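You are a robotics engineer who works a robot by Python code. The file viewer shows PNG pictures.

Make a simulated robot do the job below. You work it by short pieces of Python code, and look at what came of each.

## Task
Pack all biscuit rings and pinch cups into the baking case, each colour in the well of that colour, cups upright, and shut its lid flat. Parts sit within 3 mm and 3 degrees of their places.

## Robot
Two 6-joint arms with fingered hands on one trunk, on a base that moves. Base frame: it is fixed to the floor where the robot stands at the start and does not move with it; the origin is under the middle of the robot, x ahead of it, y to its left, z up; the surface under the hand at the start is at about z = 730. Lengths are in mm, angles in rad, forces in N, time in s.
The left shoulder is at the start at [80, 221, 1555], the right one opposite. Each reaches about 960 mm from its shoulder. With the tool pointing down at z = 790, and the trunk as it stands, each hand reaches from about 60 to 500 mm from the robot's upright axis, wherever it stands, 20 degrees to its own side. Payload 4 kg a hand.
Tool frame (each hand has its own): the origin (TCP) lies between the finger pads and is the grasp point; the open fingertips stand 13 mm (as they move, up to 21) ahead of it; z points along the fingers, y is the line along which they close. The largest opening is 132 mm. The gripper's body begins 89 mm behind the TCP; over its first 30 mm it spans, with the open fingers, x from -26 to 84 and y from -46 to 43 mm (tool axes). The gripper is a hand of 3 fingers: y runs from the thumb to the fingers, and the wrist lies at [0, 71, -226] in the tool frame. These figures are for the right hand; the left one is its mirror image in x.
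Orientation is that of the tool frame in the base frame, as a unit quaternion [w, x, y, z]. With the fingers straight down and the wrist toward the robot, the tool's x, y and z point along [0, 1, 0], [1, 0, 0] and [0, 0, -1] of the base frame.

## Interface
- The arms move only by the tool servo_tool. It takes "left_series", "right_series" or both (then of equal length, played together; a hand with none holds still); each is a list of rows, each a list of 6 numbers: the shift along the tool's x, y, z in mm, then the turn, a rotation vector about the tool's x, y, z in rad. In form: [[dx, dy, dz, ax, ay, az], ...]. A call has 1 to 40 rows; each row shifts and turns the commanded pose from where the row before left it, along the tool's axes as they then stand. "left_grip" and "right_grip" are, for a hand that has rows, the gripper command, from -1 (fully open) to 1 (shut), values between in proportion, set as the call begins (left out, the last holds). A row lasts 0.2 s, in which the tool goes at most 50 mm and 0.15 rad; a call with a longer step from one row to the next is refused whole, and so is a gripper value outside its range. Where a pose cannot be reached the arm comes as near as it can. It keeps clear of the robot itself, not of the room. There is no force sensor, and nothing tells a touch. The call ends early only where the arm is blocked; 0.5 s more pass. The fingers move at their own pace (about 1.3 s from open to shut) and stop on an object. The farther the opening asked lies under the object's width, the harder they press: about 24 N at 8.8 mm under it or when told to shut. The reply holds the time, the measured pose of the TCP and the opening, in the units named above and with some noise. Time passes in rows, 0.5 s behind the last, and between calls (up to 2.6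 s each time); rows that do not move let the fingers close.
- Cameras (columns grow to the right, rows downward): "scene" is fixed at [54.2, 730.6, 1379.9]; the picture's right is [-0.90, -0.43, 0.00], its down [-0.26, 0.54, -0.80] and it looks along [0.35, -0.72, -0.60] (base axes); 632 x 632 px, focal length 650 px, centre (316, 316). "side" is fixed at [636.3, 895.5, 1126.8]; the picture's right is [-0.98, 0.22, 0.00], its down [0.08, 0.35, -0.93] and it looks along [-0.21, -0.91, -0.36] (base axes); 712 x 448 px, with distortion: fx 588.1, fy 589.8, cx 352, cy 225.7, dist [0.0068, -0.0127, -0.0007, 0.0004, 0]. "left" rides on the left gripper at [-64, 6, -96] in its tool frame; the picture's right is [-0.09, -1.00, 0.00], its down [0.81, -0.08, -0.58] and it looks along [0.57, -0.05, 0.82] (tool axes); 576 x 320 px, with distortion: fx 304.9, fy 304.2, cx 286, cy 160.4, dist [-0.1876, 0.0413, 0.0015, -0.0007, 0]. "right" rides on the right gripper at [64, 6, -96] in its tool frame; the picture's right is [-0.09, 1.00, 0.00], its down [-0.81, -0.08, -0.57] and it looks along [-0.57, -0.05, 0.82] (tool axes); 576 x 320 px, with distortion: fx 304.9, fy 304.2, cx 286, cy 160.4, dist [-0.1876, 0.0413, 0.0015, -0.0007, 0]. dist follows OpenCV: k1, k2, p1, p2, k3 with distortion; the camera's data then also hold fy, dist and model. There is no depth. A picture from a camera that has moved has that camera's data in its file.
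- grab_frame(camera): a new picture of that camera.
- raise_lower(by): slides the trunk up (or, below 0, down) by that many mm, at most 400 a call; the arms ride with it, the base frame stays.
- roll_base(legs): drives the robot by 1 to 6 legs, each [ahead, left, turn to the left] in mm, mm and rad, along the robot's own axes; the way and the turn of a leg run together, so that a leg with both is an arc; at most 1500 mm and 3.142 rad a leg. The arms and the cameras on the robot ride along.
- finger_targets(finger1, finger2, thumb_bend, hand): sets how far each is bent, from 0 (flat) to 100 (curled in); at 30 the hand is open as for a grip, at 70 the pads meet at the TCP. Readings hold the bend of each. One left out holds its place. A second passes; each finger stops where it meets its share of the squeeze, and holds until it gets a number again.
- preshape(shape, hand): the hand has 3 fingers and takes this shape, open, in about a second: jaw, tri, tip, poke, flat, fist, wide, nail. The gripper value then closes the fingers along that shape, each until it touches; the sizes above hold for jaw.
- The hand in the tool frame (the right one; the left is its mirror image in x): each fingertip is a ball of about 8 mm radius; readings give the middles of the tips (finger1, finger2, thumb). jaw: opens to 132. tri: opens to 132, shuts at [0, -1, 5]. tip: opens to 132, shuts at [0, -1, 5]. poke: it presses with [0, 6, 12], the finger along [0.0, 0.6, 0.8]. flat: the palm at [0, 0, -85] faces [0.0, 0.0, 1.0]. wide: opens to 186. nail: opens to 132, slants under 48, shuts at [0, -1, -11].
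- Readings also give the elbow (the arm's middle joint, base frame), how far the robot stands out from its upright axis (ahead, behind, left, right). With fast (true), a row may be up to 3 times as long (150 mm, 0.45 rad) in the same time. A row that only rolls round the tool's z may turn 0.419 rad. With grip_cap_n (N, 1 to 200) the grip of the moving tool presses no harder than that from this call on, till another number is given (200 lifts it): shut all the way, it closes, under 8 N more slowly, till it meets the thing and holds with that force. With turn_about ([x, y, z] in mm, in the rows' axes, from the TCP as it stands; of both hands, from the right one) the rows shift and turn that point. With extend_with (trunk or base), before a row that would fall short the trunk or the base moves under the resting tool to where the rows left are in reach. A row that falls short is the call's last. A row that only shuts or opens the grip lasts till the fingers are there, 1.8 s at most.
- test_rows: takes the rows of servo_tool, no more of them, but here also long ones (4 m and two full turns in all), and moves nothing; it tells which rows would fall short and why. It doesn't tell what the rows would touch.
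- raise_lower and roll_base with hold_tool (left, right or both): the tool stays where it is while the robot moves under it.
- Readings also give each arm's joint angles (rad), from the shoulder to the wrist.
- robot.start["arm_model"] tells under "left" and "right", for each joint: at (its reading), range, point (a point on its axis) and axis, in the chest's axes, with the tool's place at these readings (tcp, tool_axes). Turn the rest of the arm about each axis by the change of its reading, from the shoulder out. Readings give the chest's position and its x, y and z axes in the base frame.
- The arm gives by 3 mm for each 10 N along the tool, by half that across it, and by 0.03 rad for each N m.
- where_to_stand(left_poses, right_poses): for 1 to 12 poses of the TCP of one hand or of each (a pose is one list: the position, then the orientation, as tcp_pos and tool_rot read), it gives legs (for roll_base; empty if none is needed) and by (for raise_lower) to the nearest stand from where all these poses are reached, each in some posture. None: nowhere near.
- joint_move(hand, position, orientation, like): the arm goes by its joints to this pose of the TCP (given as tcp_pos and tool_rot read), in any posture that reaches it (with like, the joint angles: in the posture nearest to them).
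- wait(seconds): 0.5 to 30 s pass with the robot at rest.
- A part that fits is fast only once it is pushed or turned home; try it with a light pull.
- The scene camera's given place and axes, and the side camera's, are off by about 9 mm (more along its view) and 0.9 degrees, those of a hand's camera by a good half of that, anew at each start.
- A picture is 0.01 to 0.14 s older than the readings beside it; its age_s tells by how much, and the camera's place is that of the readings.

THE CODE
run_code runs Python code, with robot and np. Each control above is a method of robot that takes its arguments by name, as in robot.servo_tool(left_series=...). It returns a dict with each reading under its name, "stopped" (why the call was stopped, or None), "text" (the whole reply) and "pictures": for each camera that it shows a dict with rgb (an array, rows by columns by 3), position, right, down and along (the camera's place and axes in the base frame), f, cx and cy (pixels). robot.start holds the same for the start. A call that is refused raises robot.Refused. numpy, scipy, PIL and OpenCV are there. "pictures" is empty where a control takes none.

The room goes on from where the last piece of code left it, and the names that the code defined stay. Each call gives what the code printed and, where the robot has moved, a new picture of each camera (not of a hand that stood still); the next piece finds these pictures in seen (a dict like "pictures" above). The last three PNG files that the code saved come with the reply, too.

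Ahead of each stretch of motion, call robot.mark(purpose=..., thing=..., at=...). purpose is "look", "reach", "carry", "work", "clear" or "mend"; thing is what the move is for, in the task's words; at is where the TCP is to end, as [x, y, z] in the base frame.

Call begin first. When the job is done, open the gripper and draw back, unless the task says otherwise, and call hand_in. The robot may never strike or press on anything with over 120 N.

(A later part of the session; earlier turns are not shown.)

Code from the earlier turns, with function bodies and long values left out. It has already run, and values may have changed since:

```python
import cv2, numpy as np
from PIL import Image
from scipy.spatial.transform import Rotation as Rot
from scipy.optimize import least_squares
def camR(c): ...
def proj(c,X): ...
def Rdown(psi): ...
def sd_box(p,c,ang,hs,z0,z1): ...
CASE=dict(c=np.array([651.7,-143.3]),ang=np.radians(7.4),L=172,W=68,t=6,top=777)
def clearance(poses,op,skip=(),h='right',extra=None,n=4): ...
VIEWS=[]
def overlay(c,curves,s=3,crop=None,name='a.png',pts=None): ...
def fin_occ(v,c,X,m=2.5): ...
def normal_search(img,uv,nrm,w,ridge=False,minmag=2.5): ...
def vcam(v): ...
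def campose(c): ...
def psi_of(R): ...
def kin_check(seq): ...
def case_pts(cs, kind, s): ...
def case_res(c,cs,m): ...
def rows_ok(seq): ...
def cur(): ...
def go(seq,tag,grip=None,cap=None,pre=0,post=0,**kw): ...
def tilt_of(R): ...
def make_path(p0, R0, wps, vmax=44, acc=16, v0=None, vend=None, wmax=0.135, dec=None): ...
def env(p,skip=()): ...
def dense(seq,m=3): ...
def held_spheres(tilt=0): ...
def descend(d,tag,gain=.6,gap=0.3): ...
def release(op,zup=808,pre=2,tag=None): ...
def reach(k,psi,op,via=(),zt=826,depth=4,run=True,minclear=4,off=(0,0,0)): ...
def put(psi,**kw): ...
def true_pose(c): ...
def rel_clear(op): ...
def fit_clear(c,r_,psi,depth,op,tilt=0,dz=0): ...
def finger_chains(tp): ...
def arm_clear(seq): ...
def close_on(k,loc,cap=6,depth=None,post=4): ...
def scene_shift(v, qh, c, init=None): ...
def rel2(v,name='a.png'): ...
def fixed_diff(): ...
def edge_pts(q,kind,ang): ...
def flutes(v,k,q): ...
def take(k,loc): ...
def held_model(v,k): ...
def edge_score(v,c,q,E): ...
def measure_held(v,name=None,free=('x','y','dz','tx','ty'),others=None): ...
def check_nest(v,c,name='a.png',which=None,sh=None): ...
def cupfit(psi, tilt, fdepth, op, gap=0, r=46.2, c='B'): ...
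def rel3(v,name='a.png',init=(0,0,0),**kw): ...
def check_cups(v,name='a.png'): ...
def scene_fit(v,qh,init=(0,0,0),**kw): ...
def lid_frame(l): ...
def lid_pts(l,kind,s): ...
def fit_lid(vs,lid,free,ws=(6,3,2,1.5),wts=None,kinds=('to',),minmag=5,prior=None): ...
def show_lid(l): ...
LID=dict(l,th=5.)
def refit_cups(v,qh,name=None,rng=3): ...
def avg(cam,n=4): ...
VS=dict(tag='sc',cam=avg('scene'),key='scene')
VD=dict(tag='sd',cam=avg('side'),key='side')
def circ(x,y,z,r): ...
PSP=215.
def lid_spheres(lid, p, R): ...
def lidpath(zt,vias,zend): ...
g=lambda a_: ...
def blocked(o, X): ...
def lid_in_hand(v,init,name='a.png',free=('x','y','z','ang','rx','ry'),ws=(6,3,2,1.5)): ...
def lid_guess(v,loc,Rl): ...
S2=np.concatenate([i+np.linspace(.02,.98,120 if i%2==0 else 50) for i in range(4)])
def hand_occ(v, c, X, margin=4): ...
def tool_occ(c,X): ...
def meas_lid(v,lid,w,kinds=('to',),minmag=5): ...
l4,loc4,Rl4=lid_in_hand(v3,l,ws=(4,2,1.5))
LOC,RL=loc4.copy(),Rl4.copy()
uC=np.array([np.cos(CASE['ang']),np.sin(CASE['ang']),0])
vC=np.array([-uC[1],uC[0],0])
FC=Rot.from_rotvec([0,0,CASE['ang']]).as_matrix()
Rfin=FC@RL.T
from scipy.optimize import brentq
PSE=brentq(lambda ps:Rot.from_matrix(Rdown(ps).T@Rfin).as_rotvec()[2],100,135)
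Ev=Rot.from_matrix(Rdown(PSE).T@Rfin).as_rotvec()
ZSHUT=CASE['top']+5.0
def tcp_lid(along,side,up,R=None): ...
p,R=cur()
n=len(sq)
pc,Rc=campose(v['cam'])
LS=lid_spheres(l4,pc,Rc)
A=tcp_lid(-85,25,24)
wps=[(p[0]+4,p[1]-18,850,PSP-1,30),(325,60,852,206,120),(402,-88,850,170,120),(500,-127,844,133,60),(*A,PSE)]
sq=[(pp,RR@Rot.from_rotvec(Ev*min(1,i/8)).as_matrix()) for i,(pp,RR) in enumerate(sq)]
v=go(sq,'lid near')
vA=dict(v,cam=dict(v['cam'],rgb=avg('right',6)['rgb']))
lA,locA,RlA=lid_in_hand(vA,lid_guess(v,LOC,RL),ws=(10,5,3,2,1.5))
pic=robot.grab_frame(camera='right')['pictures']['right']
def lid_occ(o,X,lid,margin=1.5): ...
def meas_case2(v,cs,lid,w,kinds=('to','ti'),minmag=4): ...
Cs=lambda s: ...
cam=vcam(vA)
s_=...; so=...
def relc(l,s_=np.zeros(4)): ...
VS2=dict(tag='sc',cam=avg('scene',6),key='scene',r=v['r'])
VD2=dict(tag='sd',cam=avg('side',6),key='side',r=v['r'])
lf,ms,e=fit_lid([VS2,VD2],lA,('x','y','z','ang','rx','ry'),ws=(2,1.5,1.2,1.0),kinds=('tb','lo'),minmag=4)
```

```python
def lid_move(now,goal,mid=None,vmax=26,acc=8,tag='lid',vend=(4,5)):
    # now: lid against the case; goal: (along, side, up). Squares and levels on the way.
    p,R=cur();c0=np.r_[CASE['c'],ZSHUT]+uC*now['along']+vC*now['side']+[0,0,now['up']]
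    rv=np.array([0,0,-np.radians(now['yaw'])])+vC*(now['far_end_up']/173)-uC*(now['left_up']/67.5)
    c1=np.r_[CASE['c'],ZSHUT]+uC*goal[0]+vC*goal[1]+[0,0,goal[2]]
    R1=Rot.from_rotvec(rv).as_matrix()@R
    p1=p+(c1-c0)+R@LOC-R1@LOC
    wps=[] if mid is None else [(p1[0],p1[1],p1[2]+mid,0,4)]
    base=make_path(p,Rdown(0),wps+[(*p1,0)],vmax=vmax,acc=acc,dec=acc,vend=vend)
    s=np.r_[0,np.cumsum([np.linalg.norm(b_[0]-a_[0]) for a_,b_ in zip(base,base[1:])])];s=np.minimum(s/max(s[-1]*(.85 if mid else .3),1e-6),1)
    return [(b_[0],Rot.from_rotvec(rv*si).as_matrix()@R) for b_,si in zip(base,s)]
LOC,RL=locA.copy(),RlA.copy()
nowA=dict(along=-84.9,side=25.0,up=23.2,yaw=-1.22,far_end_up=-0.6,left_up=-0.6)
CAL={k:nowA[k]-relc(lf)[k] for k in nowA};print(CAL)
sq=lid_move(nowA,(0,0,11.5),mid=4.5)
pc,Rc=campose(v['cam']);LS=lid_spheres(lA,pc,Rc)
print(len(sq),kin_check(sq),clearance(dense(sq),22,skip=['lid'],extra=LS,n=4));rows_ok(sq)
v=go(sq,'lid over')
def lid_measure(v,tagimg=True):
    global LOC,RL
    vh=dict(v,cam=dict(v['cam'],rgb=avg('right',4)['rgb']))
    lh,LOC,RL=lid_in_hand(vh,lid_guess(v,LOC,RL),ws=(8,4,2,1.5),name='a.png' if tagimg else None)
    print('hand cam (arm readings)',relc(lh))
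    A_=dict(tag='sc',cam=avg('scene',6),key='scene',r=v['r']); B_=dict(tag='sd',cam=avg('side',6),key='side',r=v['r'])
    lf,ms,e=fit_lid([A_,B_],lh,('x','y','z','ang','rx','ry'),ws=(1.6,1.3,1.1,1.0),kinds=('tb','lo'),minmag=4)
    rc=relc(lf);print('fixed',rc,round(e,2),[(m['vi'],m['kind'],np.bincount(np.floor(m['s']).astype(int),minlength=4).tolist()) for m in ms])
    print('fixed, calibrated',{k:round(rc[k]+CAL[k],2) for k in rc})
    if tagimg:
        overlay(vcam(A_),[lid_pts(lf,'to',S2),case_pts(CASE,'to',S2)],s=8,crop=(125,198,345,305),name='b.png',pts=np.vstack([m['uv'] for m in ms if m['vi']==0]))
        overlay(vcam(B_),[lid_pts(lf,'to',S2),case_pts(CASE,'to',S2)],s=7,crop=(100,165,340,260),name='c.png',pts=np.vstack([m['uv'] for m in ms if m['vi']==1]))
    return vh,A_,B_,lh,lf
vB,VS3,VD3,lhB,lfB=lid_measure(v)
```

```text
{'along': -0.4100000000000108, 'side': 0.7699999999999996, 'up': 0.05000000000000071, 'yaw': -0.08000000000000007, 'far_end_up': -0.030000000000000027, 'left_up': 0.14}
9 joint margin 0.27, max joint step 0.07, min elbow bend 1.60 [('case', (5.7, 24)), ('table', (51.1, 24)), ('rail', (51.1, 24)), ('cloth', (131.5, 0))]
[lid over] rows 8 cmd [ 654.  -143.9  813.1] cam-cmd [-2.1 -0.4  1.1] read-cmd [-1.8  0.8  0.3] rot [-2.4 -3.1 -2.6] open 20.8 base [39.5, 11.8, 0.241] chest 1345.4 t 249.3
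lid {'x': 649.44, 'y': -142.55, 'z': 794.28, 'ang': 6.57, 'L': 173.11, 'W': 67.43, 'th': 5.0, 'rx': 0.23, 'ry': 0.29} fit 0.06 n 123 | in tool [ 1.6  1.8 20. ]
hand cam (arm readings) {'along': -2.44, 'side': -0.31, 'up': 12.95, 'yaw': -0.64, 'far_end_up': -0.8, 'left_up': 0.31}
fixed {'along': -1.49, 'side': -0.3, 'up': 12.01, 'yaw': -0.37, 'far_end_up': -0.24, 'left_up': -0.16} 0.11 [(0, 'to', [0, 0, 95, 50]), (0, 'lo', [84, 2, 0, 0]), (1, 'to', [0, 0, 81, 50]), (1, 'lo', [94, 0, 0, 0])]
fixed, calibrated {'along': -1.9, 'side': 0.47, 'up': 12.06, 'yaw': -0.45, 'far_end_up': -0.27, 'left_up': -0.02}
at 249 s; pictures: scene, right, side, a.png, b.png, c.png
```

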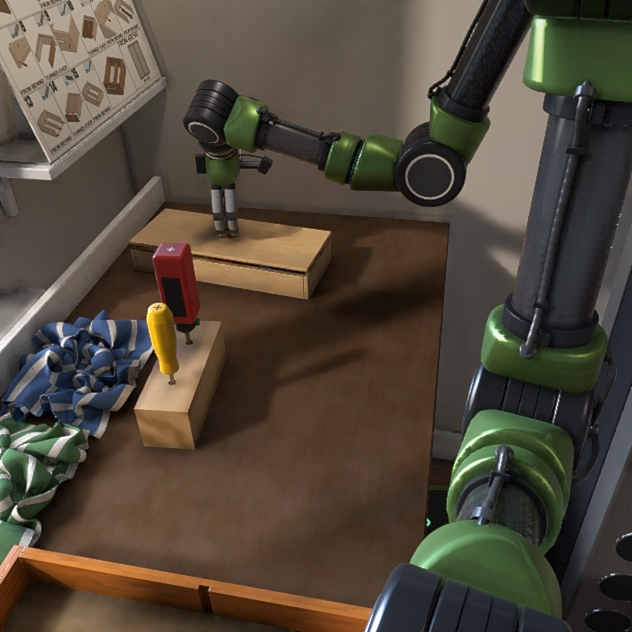

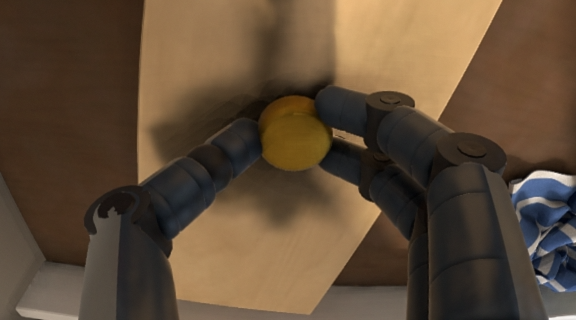

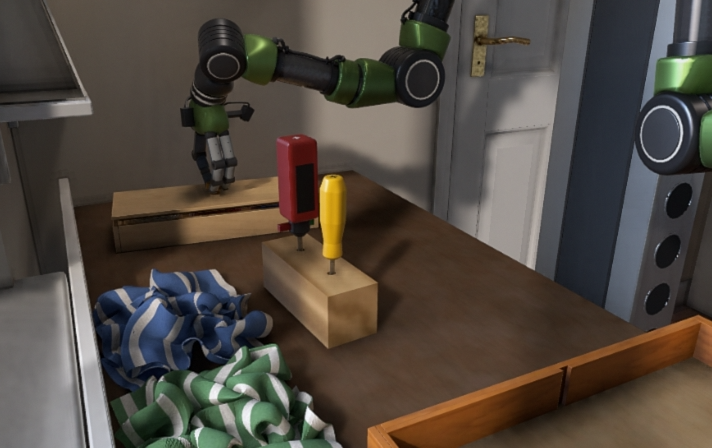

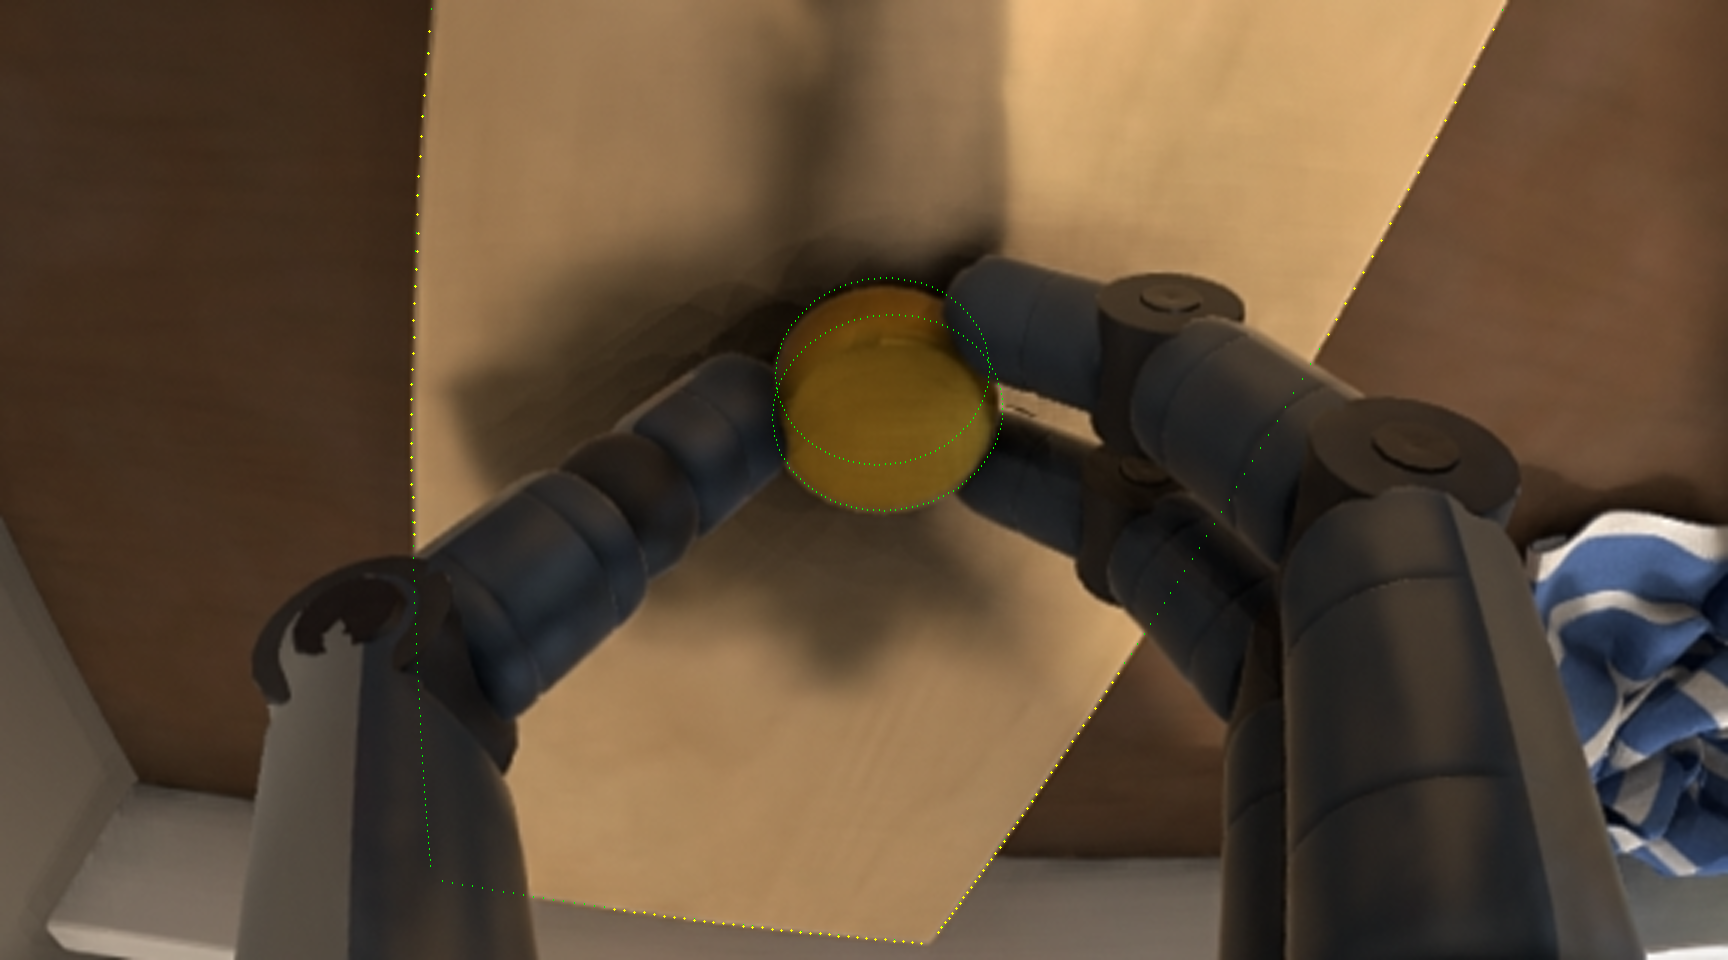

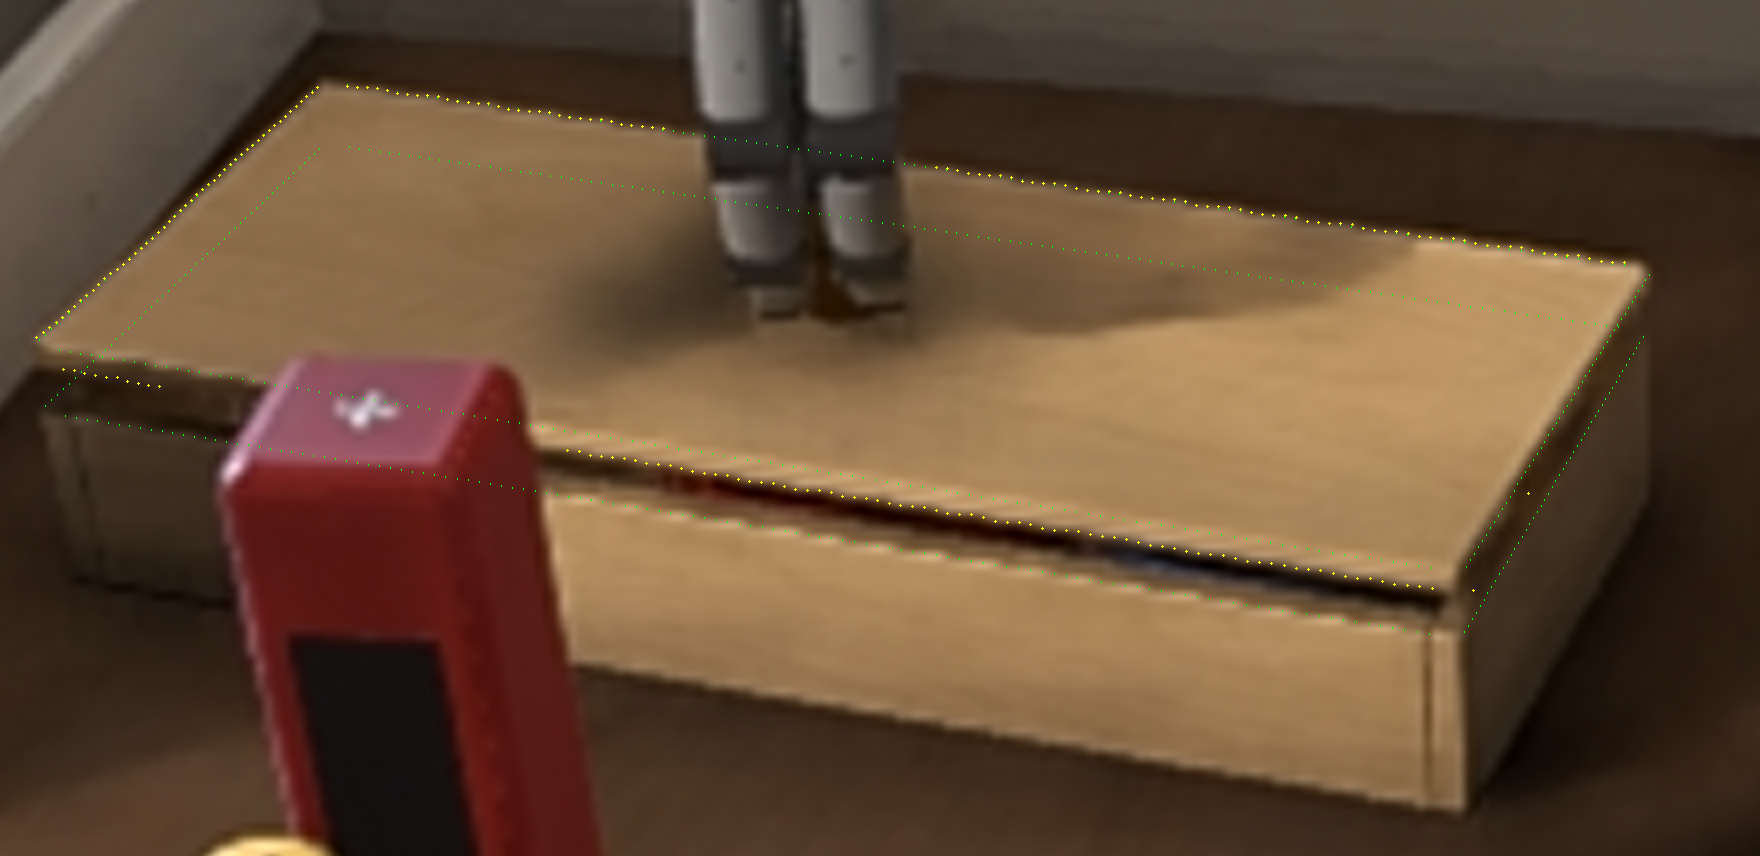

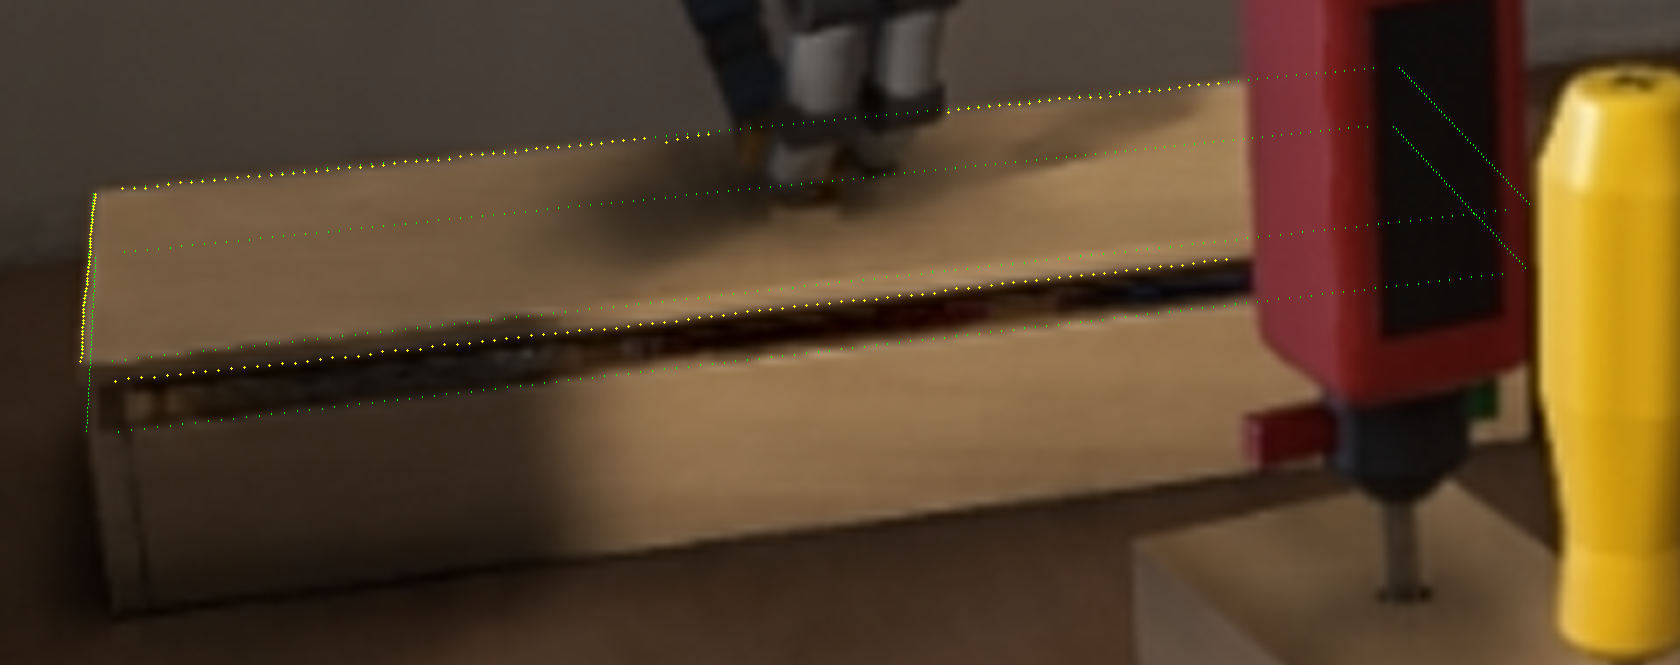

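```python
def edge_report(vv,ms,ptsf):
    c=vcam(vv);out={}
    for m in ms:
        side=np.floor(m['s']).astype(int);X=ptsf(m['kind'],m['s']);res=((m['uv']-proj(c,X))*m['n']).sum(1)
        for sd_,(nm,nrm) in enumerate((('left',vC),('near',-uC),('right',-vC),('far',uC))):
            k=side==sd_
            if k.sum()<8: continue
            gain=((proj(c,X[k]+nrm)-proj(c,X[k]))*m['n'][k]).sum(1);gz=((proj(c,X[k]+[0,0,1])-proj(c,X[k]))*m['n'][k]).sum(1)
            mm=res[k]/gain;t=(X[k]-np.r_[CASE['c'],0])@(uC if sd_%2==0 else vC)
            A_=np.c_[np.ones(k.sum()),t/100];co=least_squares(lambda x:A_@x-mm,[0,0],loss='cauchy',f_scale=.4).x
            out[(m['kind'],nm)]=(round(float(np.median(mm)),2),round(float(co[1]),2),int(k.sum()),'z/out',round(float(np.mean(gz/gain)),2))
    return out
VS['r']=VD['r']=[x for x in VIEWS if x['tag']=='left B_small'][-1]['r']
for vv in (VS,VD):
    ms=meas_case2(vv,CASE,None,1.2,kinds=('to',));print('case',vv['key'],edge_report(vv,ms,lambda k,s:case_pts(CASE,k,s)))
lref=dict(LID,x=CASE['c'][0],y=CASE['c'][1],z=ZSHUT+12,ang=CASE['ang'],rx=0,ry=0,L=CASE['L'],W=CASE['W'])
for vv in (VS3,VD3):
    ms=meas_lid(vv,lref,1.4,kinds=('to','lo'),minmag=4);print('lid ',vv['key'],edge_report(vv,ms,lambda k,s:lid_pts(lref,k,s)))
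im=g(VS3['cam']['rgb']);Image.fromarray(cv2.resize(im[222:305,285:345],None,fx=14,fy=14,interpolation=cv2.INTER_CUBIC)).save('a.png')
im=g(VD3['cam']['rgb']);Image.fromarray(cv2.resize(im[185:258,103:175],None,fx=14,fy=14,interpolation=cv2.INTER_CUBIC)).save('b.png')
```

```text
case scene {('to', 'left'): (1.43, -0.6, 85, 'z/out', -1.44), ('to', 'near'): (-0.29, 0.24, 50, 'z/out', -0.52), ('to', 'right'): (1.1, -0.11, 90, 'z/out', 1.66), ('to', 'far'): (0.58, -0.04, 50, 'z/out', 1.09)}
case side {('to', 'left'): (2.79, -1.85, 95, 'z/out', -2.77), ('to', 'right'): (2.07, 0.75, 105, 'z/out', 3.17), ('to', 'far'): (-0.21, -0.33, 50, 'z/out', 0.18)}
lid  scene {('to', 'left'): (-2.16, 0.53, 87, 'z/out', -1.48), ('to', 'near'): (0.16, -1.1, 50, 'z/out', -0.53), ('to', 'right'): (0.7, 0.18, 95, 'z/out', 1.71), ('to', 'far'): (-1.32, 0.88, 50, 'z/out', 1.12), ('lo', 'left'): (0.07, -0.48, 83, 'z/out', -1.46), ('lo', 'near'): (-2.4, -0.88, 39, 'z/out', -0.53)}
lid  side {('to', 'left'): (-2.92, 2.12, 95, 'z/out', -2.92), ('to', 'right'): (-0.37, 0.16, 82, 'z/out', 3.34), ('to', 'far'): (-1.55, 0.9, 50, 'z/out', 0.19), ('lo', 'left'): (-0.48, -0.16, 95, 'z/out', -2.87)}
at 249 s; pictures: a.png, b.png
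```

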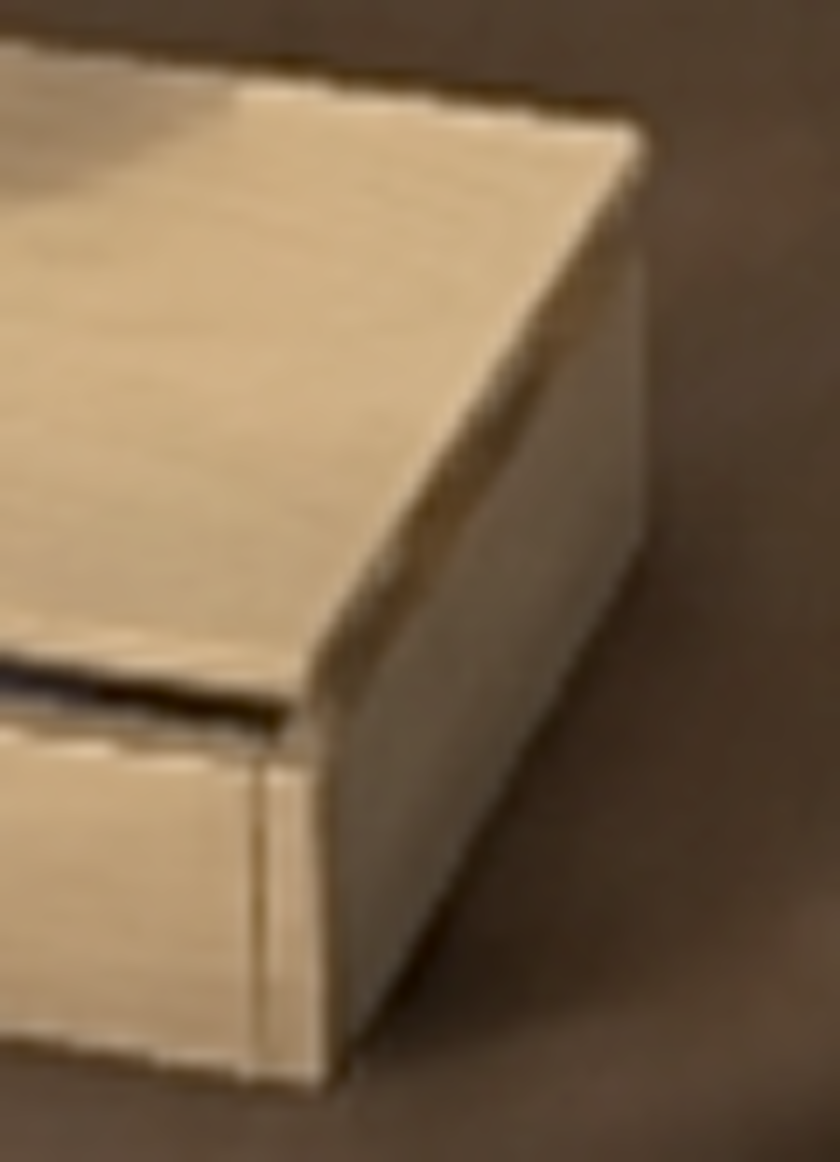

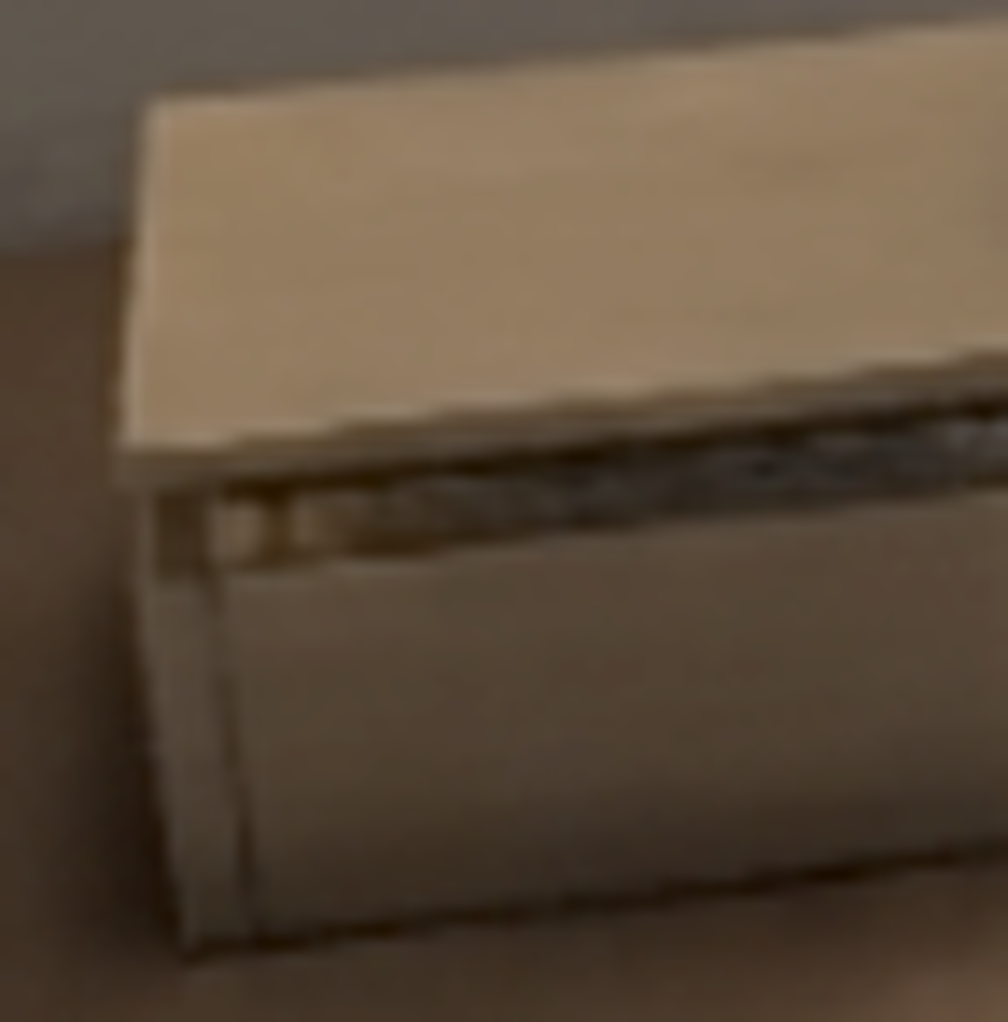

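```python
from scipy.ndimage import gaussian_filter, binary_erosion, map_coordinates
gx=np.arange(470,830,1.0); gy=np.arange(-380,110,1.0); GX,GY=np.meshgrid(gx,gy); PT=np.c_[GX.ravel(),GY.ravel(),np.full(GX.size,730.)]
def campert(c,x,piv):
    # move the camera by shift x[:3] and turn x[3:] about piv
    Rm=Rot.from_rotvec(x[3:]).as_matrix()
    return dict(c,position=piv+Rm@(np.array(c['position'])-piv)+x[:3],right=Rm@np.array(c['right']),down=Rm@np.array(c['down']),along=Rm@np.array(c['along']))
def table_mask(v,c,lid):
    o=np.array(c['position']);qq=(PT-o)@camR(c).T;ok=(qq[:,2]>20)&(np.hypot(qq[:,0],qq[:,1])<1.15*qq[:,2])
    uv=proj(c,PT);ok&=(uv[:,0]>3)&(uv[:,0]<572)&(uv[:,1]>3)&(uv[:,1]<316)
    ok&=~lid_occ(o,PT,lid,3)
    for z in (730,745,760,777):
        Q=PT+(o-PT)*((z-730)/(o[2]-730));ok&=sd_box(Q,CASE['c'],CASE['ang'],np.array([173,68]),700,900)>3
    fm=np.zeros((320,576),np.uint8)
    cv2.fillPoly(fm,[np.array([(72,320),(76,205),(130,178),(245,108),(340,70),(420,84),(520,140),(550,320),(398,320),(395,250),(320,180),(180,270),(190,320)])],1)
    ui=np.clip(uv.round().astype(int),0,[575,319]);ok&=fm[ui[:,1],ui[:,0]]==0
    e_=env(PT,skip=['lid','case']);ok&=(e_['wall']>40)&(e_['rail']>15)&(e_['block']>15)&(PT[:,1]<55)
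    return ok.reshape(GX.shape)
def ortho(v,c,mask):
    img=np.log(v['cam']['rgb'].astype(np.float32).sum(2)+10);uv=proj(c,PT)
    I=map_coordinates(img,[uv[:,1],uv[:,0]],order=1,mode='nearest').reshape(GX.shape);m=mask.astype(float)
    f=lambda s:gaussian_filter(I*m,s)/np.maximum(gaussian_filter(m,s),1e-3)
    return (f(0.9)-f(3.5))*m
cA=vcam(vA);piv=np.r_[CASE['c'],776.]
cA=campert(cA,np.array([-s_[0],-s_[1],-s_[3],0,0,-s_[2]]),piv)
cB=vcam(vB)
mA=table_mask(vA,vcam(vA),lA);mB=table_mask(vB,cB,lhB)
IA=ortho(vA,cA,mA);IB=ortho(vB,cB,mB);mm=binary_erosion(mA&mB,iterations=3)
print(mm.sum(),IA[mm].std(),IB[mm].std(),np.corrcoef(IA[mm],IB[mm])[0,1])
vis=np.hstack([np.clip(128+IA*12000,0,255),np.clip(128+IB*12000,0,255)])[::-1].astype(np.uint8)
Image.fromarray(cv2.resize(vis,None,fx=2,fy=2)).save('a.png')
```

```text
11630 0.00803462505612061 0.008524792361398281 0.7816939137220003
at 249 s; pictures: a.png
```

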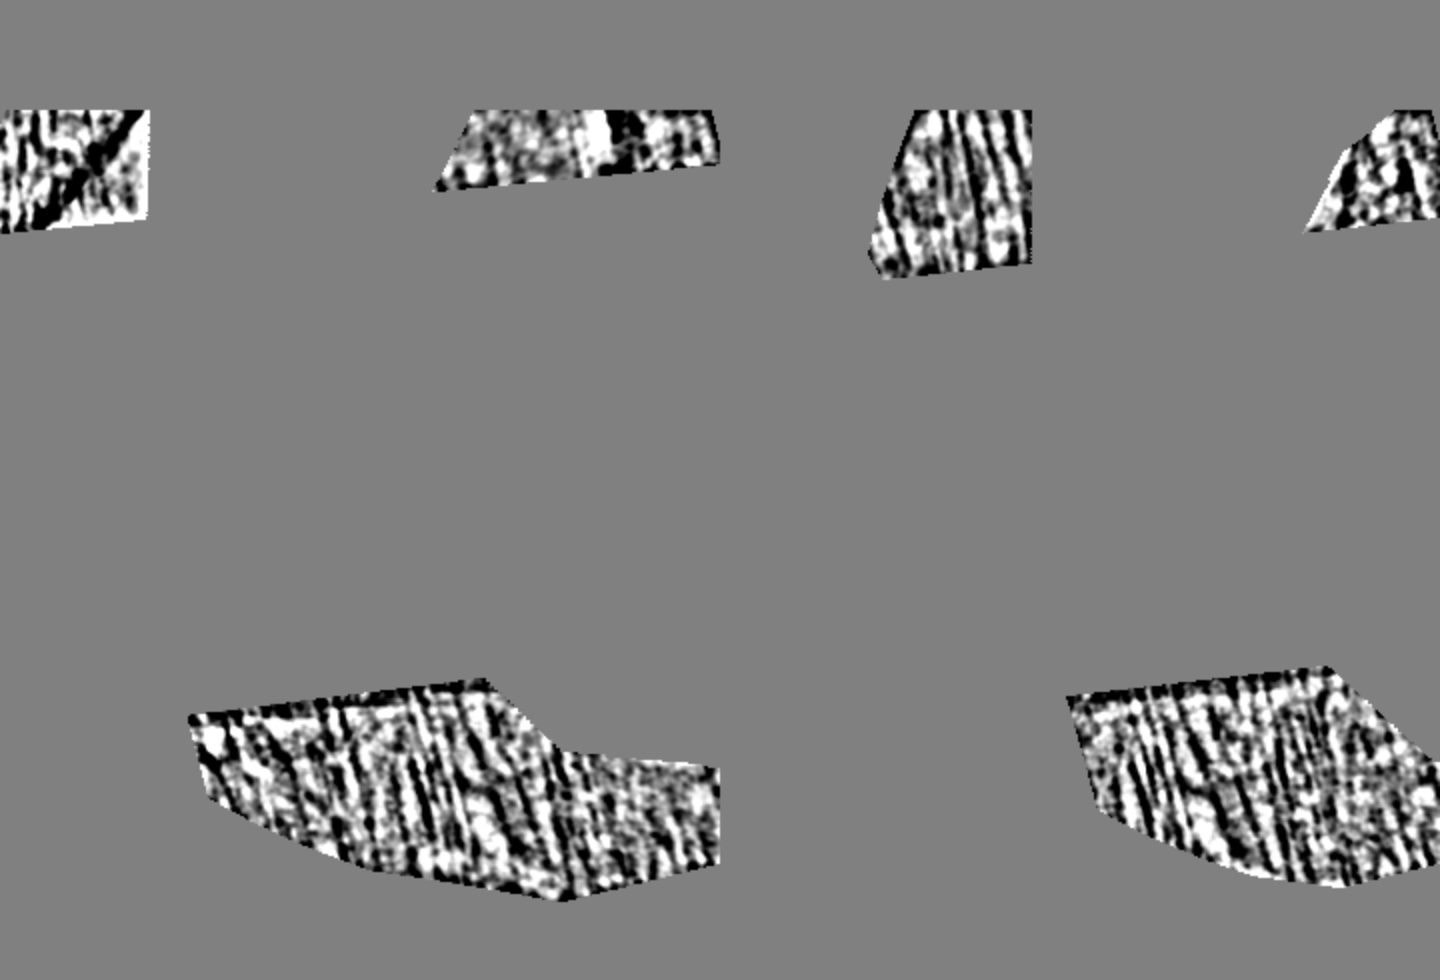

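```python
def register(vX,lhX,verbose=True):
    cX=vcam(vX);mX=table_mask(vX,cX,lhX)
    mA2=binary_erosion(mA,iterations=6);mX2=binary_erosion(mX,iterations=6)
    IA=ortho(vA,cA,mA2);mm=binary_erosion(mA2&mX2,iterations=2)
    piv=np.array([lhX['x'],lhX['y'],lhX['z']])
    sig=np.array([1.5,1.5,1.5,.003,.003,.004])
    def f(x):
        IB=ortho(vX,campert(cX,x*sig,piv),mX2)
        return np.r_[(IA-IB)[mm]/0.005/5,x]
    so=least_squares(f,np.zeros(6),diff_step=None,loss='soft_l1',f_scale=1.,x_scale=1,jac=lambda x:np.array([(f(x+e_*.05)-f(x-e_*.05))/.1 for e_ in np.eye(6)]).T,max_nfev=15)
    x=so.x*sig;IB=ortho(vX,campert(cX,x,piv),mX2);cov=np.linalg.inv(so.jac.T@so.jac)
    F=Rot.from_rotvec(x[3:]).as_matrix()@lid_frame(lhX);ang=np.arctan2(F[1,0],F[0,0]);E=Rot.from_matrix(F@Rot.from_rotvec([0,0,-ang]).as_matrix()).as_rotvec()
    l2=dict(lhX,x=lhX['x']+x[0],y=lhX['y']+x[1],z=lhX['z']+x[2],ang=ang,rx=E[0],ry=E[1])
    print('grain: corr',np.corrcoef(IA[mm],IB[mm])[0,1].round(2),'n',mm.sum(),'shift',x[:3].round(2),np.degrees(x[3:]).round(2),'sd',(np.sqrt(np.diag(cov))*sig*[1,1,1,57,57,57]).round(2));print('grain',relc(l2))
    return relc(l2)
rg=register(vB,lhB)
```

```text
grain: corr 0.87 n 9034 shift [-0.13  0.49 -1.18] [-0.01 -0.08  0.03] sd [0.17 0.29 0.41 0.06 0.12 0.06]
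grain {'along': -2.51, 'side': 0.19, 'up': 11.77, 'yaw': -0.61, 'far_end_up': -0.58, 'left_up': 0.28}
at 249 s; pictures: none, as the robot has not moved
```

```python
nowB=dict(along=-1.3,side=0.0,up=11.8,yaw=-0.55,far_end_up=-0.4,left_up=0.1)
sq=lid_move(nowB,(0,0,8.6),vmax=4,acc=4,vend=None)
print(len(sq))
v=go(sq,'lid align')
vC_,VS4,VD4,lhC,lfC=lid_measure(v)
rg=register(vC_,lhC)
lref=dict(lref,z=ZSHUT+8.6)
for vv in (VS4,VD4):
    ms=meas_lid(vv,lref,1.4,kinds=('to','lo'),minmag=4);print('lid ',vv['key'],edge_report(vv,ms,lambda k,s:lid_pts(lref,k,s)))
```

```text
3
[lid align] rows 2 cmd [ 655.3 -143.7  809.9] cam-cmd [-0.8 -1.  -0.1] read-cmd [-1.   0.9  1.9] rot [-2.4  2.2 -3.8] open 20.8 base [39.5, 11.8, 0.241] chest 1345.4 t 250.0
lid {'x': 651.83, 'y': -143.05, 'z': 789.96, 'ang': 6.96, 'L': 173.11, 'W': 67.43, 'th': 5.0, 'rx': 0.17, 'ry': 0.43} fit 0.08 n 124 | in tool [ 1.7  1.8 19.9]
hand cam (arm readings) {'along': -0.14, 'side': -1.11, 'up': 8.62, 'yaw': -0.26, 'far_end_up': -1.22, 'left_up': 0.26}
fixed {'along': 0.87, 'side': -0.58, 'up': 8.82, 'yaw': 0.05, 'far_end_up': -0.66, 'left_up': -0.17} 0.09 [(0, 'to', [0, 0, 95, 50]), (0, 'lo', [80, 2, 0, 0]), (1, 'to', [0, 0, 82, 50]), (1, 'lo', [95, 0, 0, 0])]
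fixed, calibrated {'along': 0.46, 'side': 0.19, 'up': 8.87, 'yaw': -0.03, 'far_end_up': -0.69, 'left_up': -0.03}
grain: corr 0.87 n 8498 shift [-0.48  1.31  0.29] [-0.03 -0.02  0.15] sd [0.17 0.29 0.41 0.06 0.12 0.06]
grain {'along': -0.45, 'side': 0.26, 'up': 8.91, 'yaw': -0.1, 'far_end_up': -1.17, 'left_up': 0.23}
lid  scene {('to', 'left'): (-3.19, 1.43, 82, 'z/out', -1.47), ('to', 'near'): (-2.1, -0.28, 50, 'z/out', -0.53), ('to', 'right'): (1.46, -0.94, 95, 'z/out', 1.7), ('to', 'far'): (0.76, -0.35, 50, 'z/out', 1.11), ('lo', 'left'): (-1.21, 0.64, 82, 'z/out', -1.46), ('lo', 'near'): (1.82, -2.05, 17, 'z/out', -0.53)}
lid  side {('to', 'left'): (-3.56, 3.28, 95, 'z/out', -2.89), ('to', 'right'): (0.27, -1.35, 81, 'z/out', 3.3), ('to', 'far'): (0.79, 0.32, 50, 'z/out', 0.19), ('lo', 'left'): (-0.76, 1.18, 95, 'z/out', -2.85)}
at 250 s; pictures: scene, side, a.png, b.png, c.png
```

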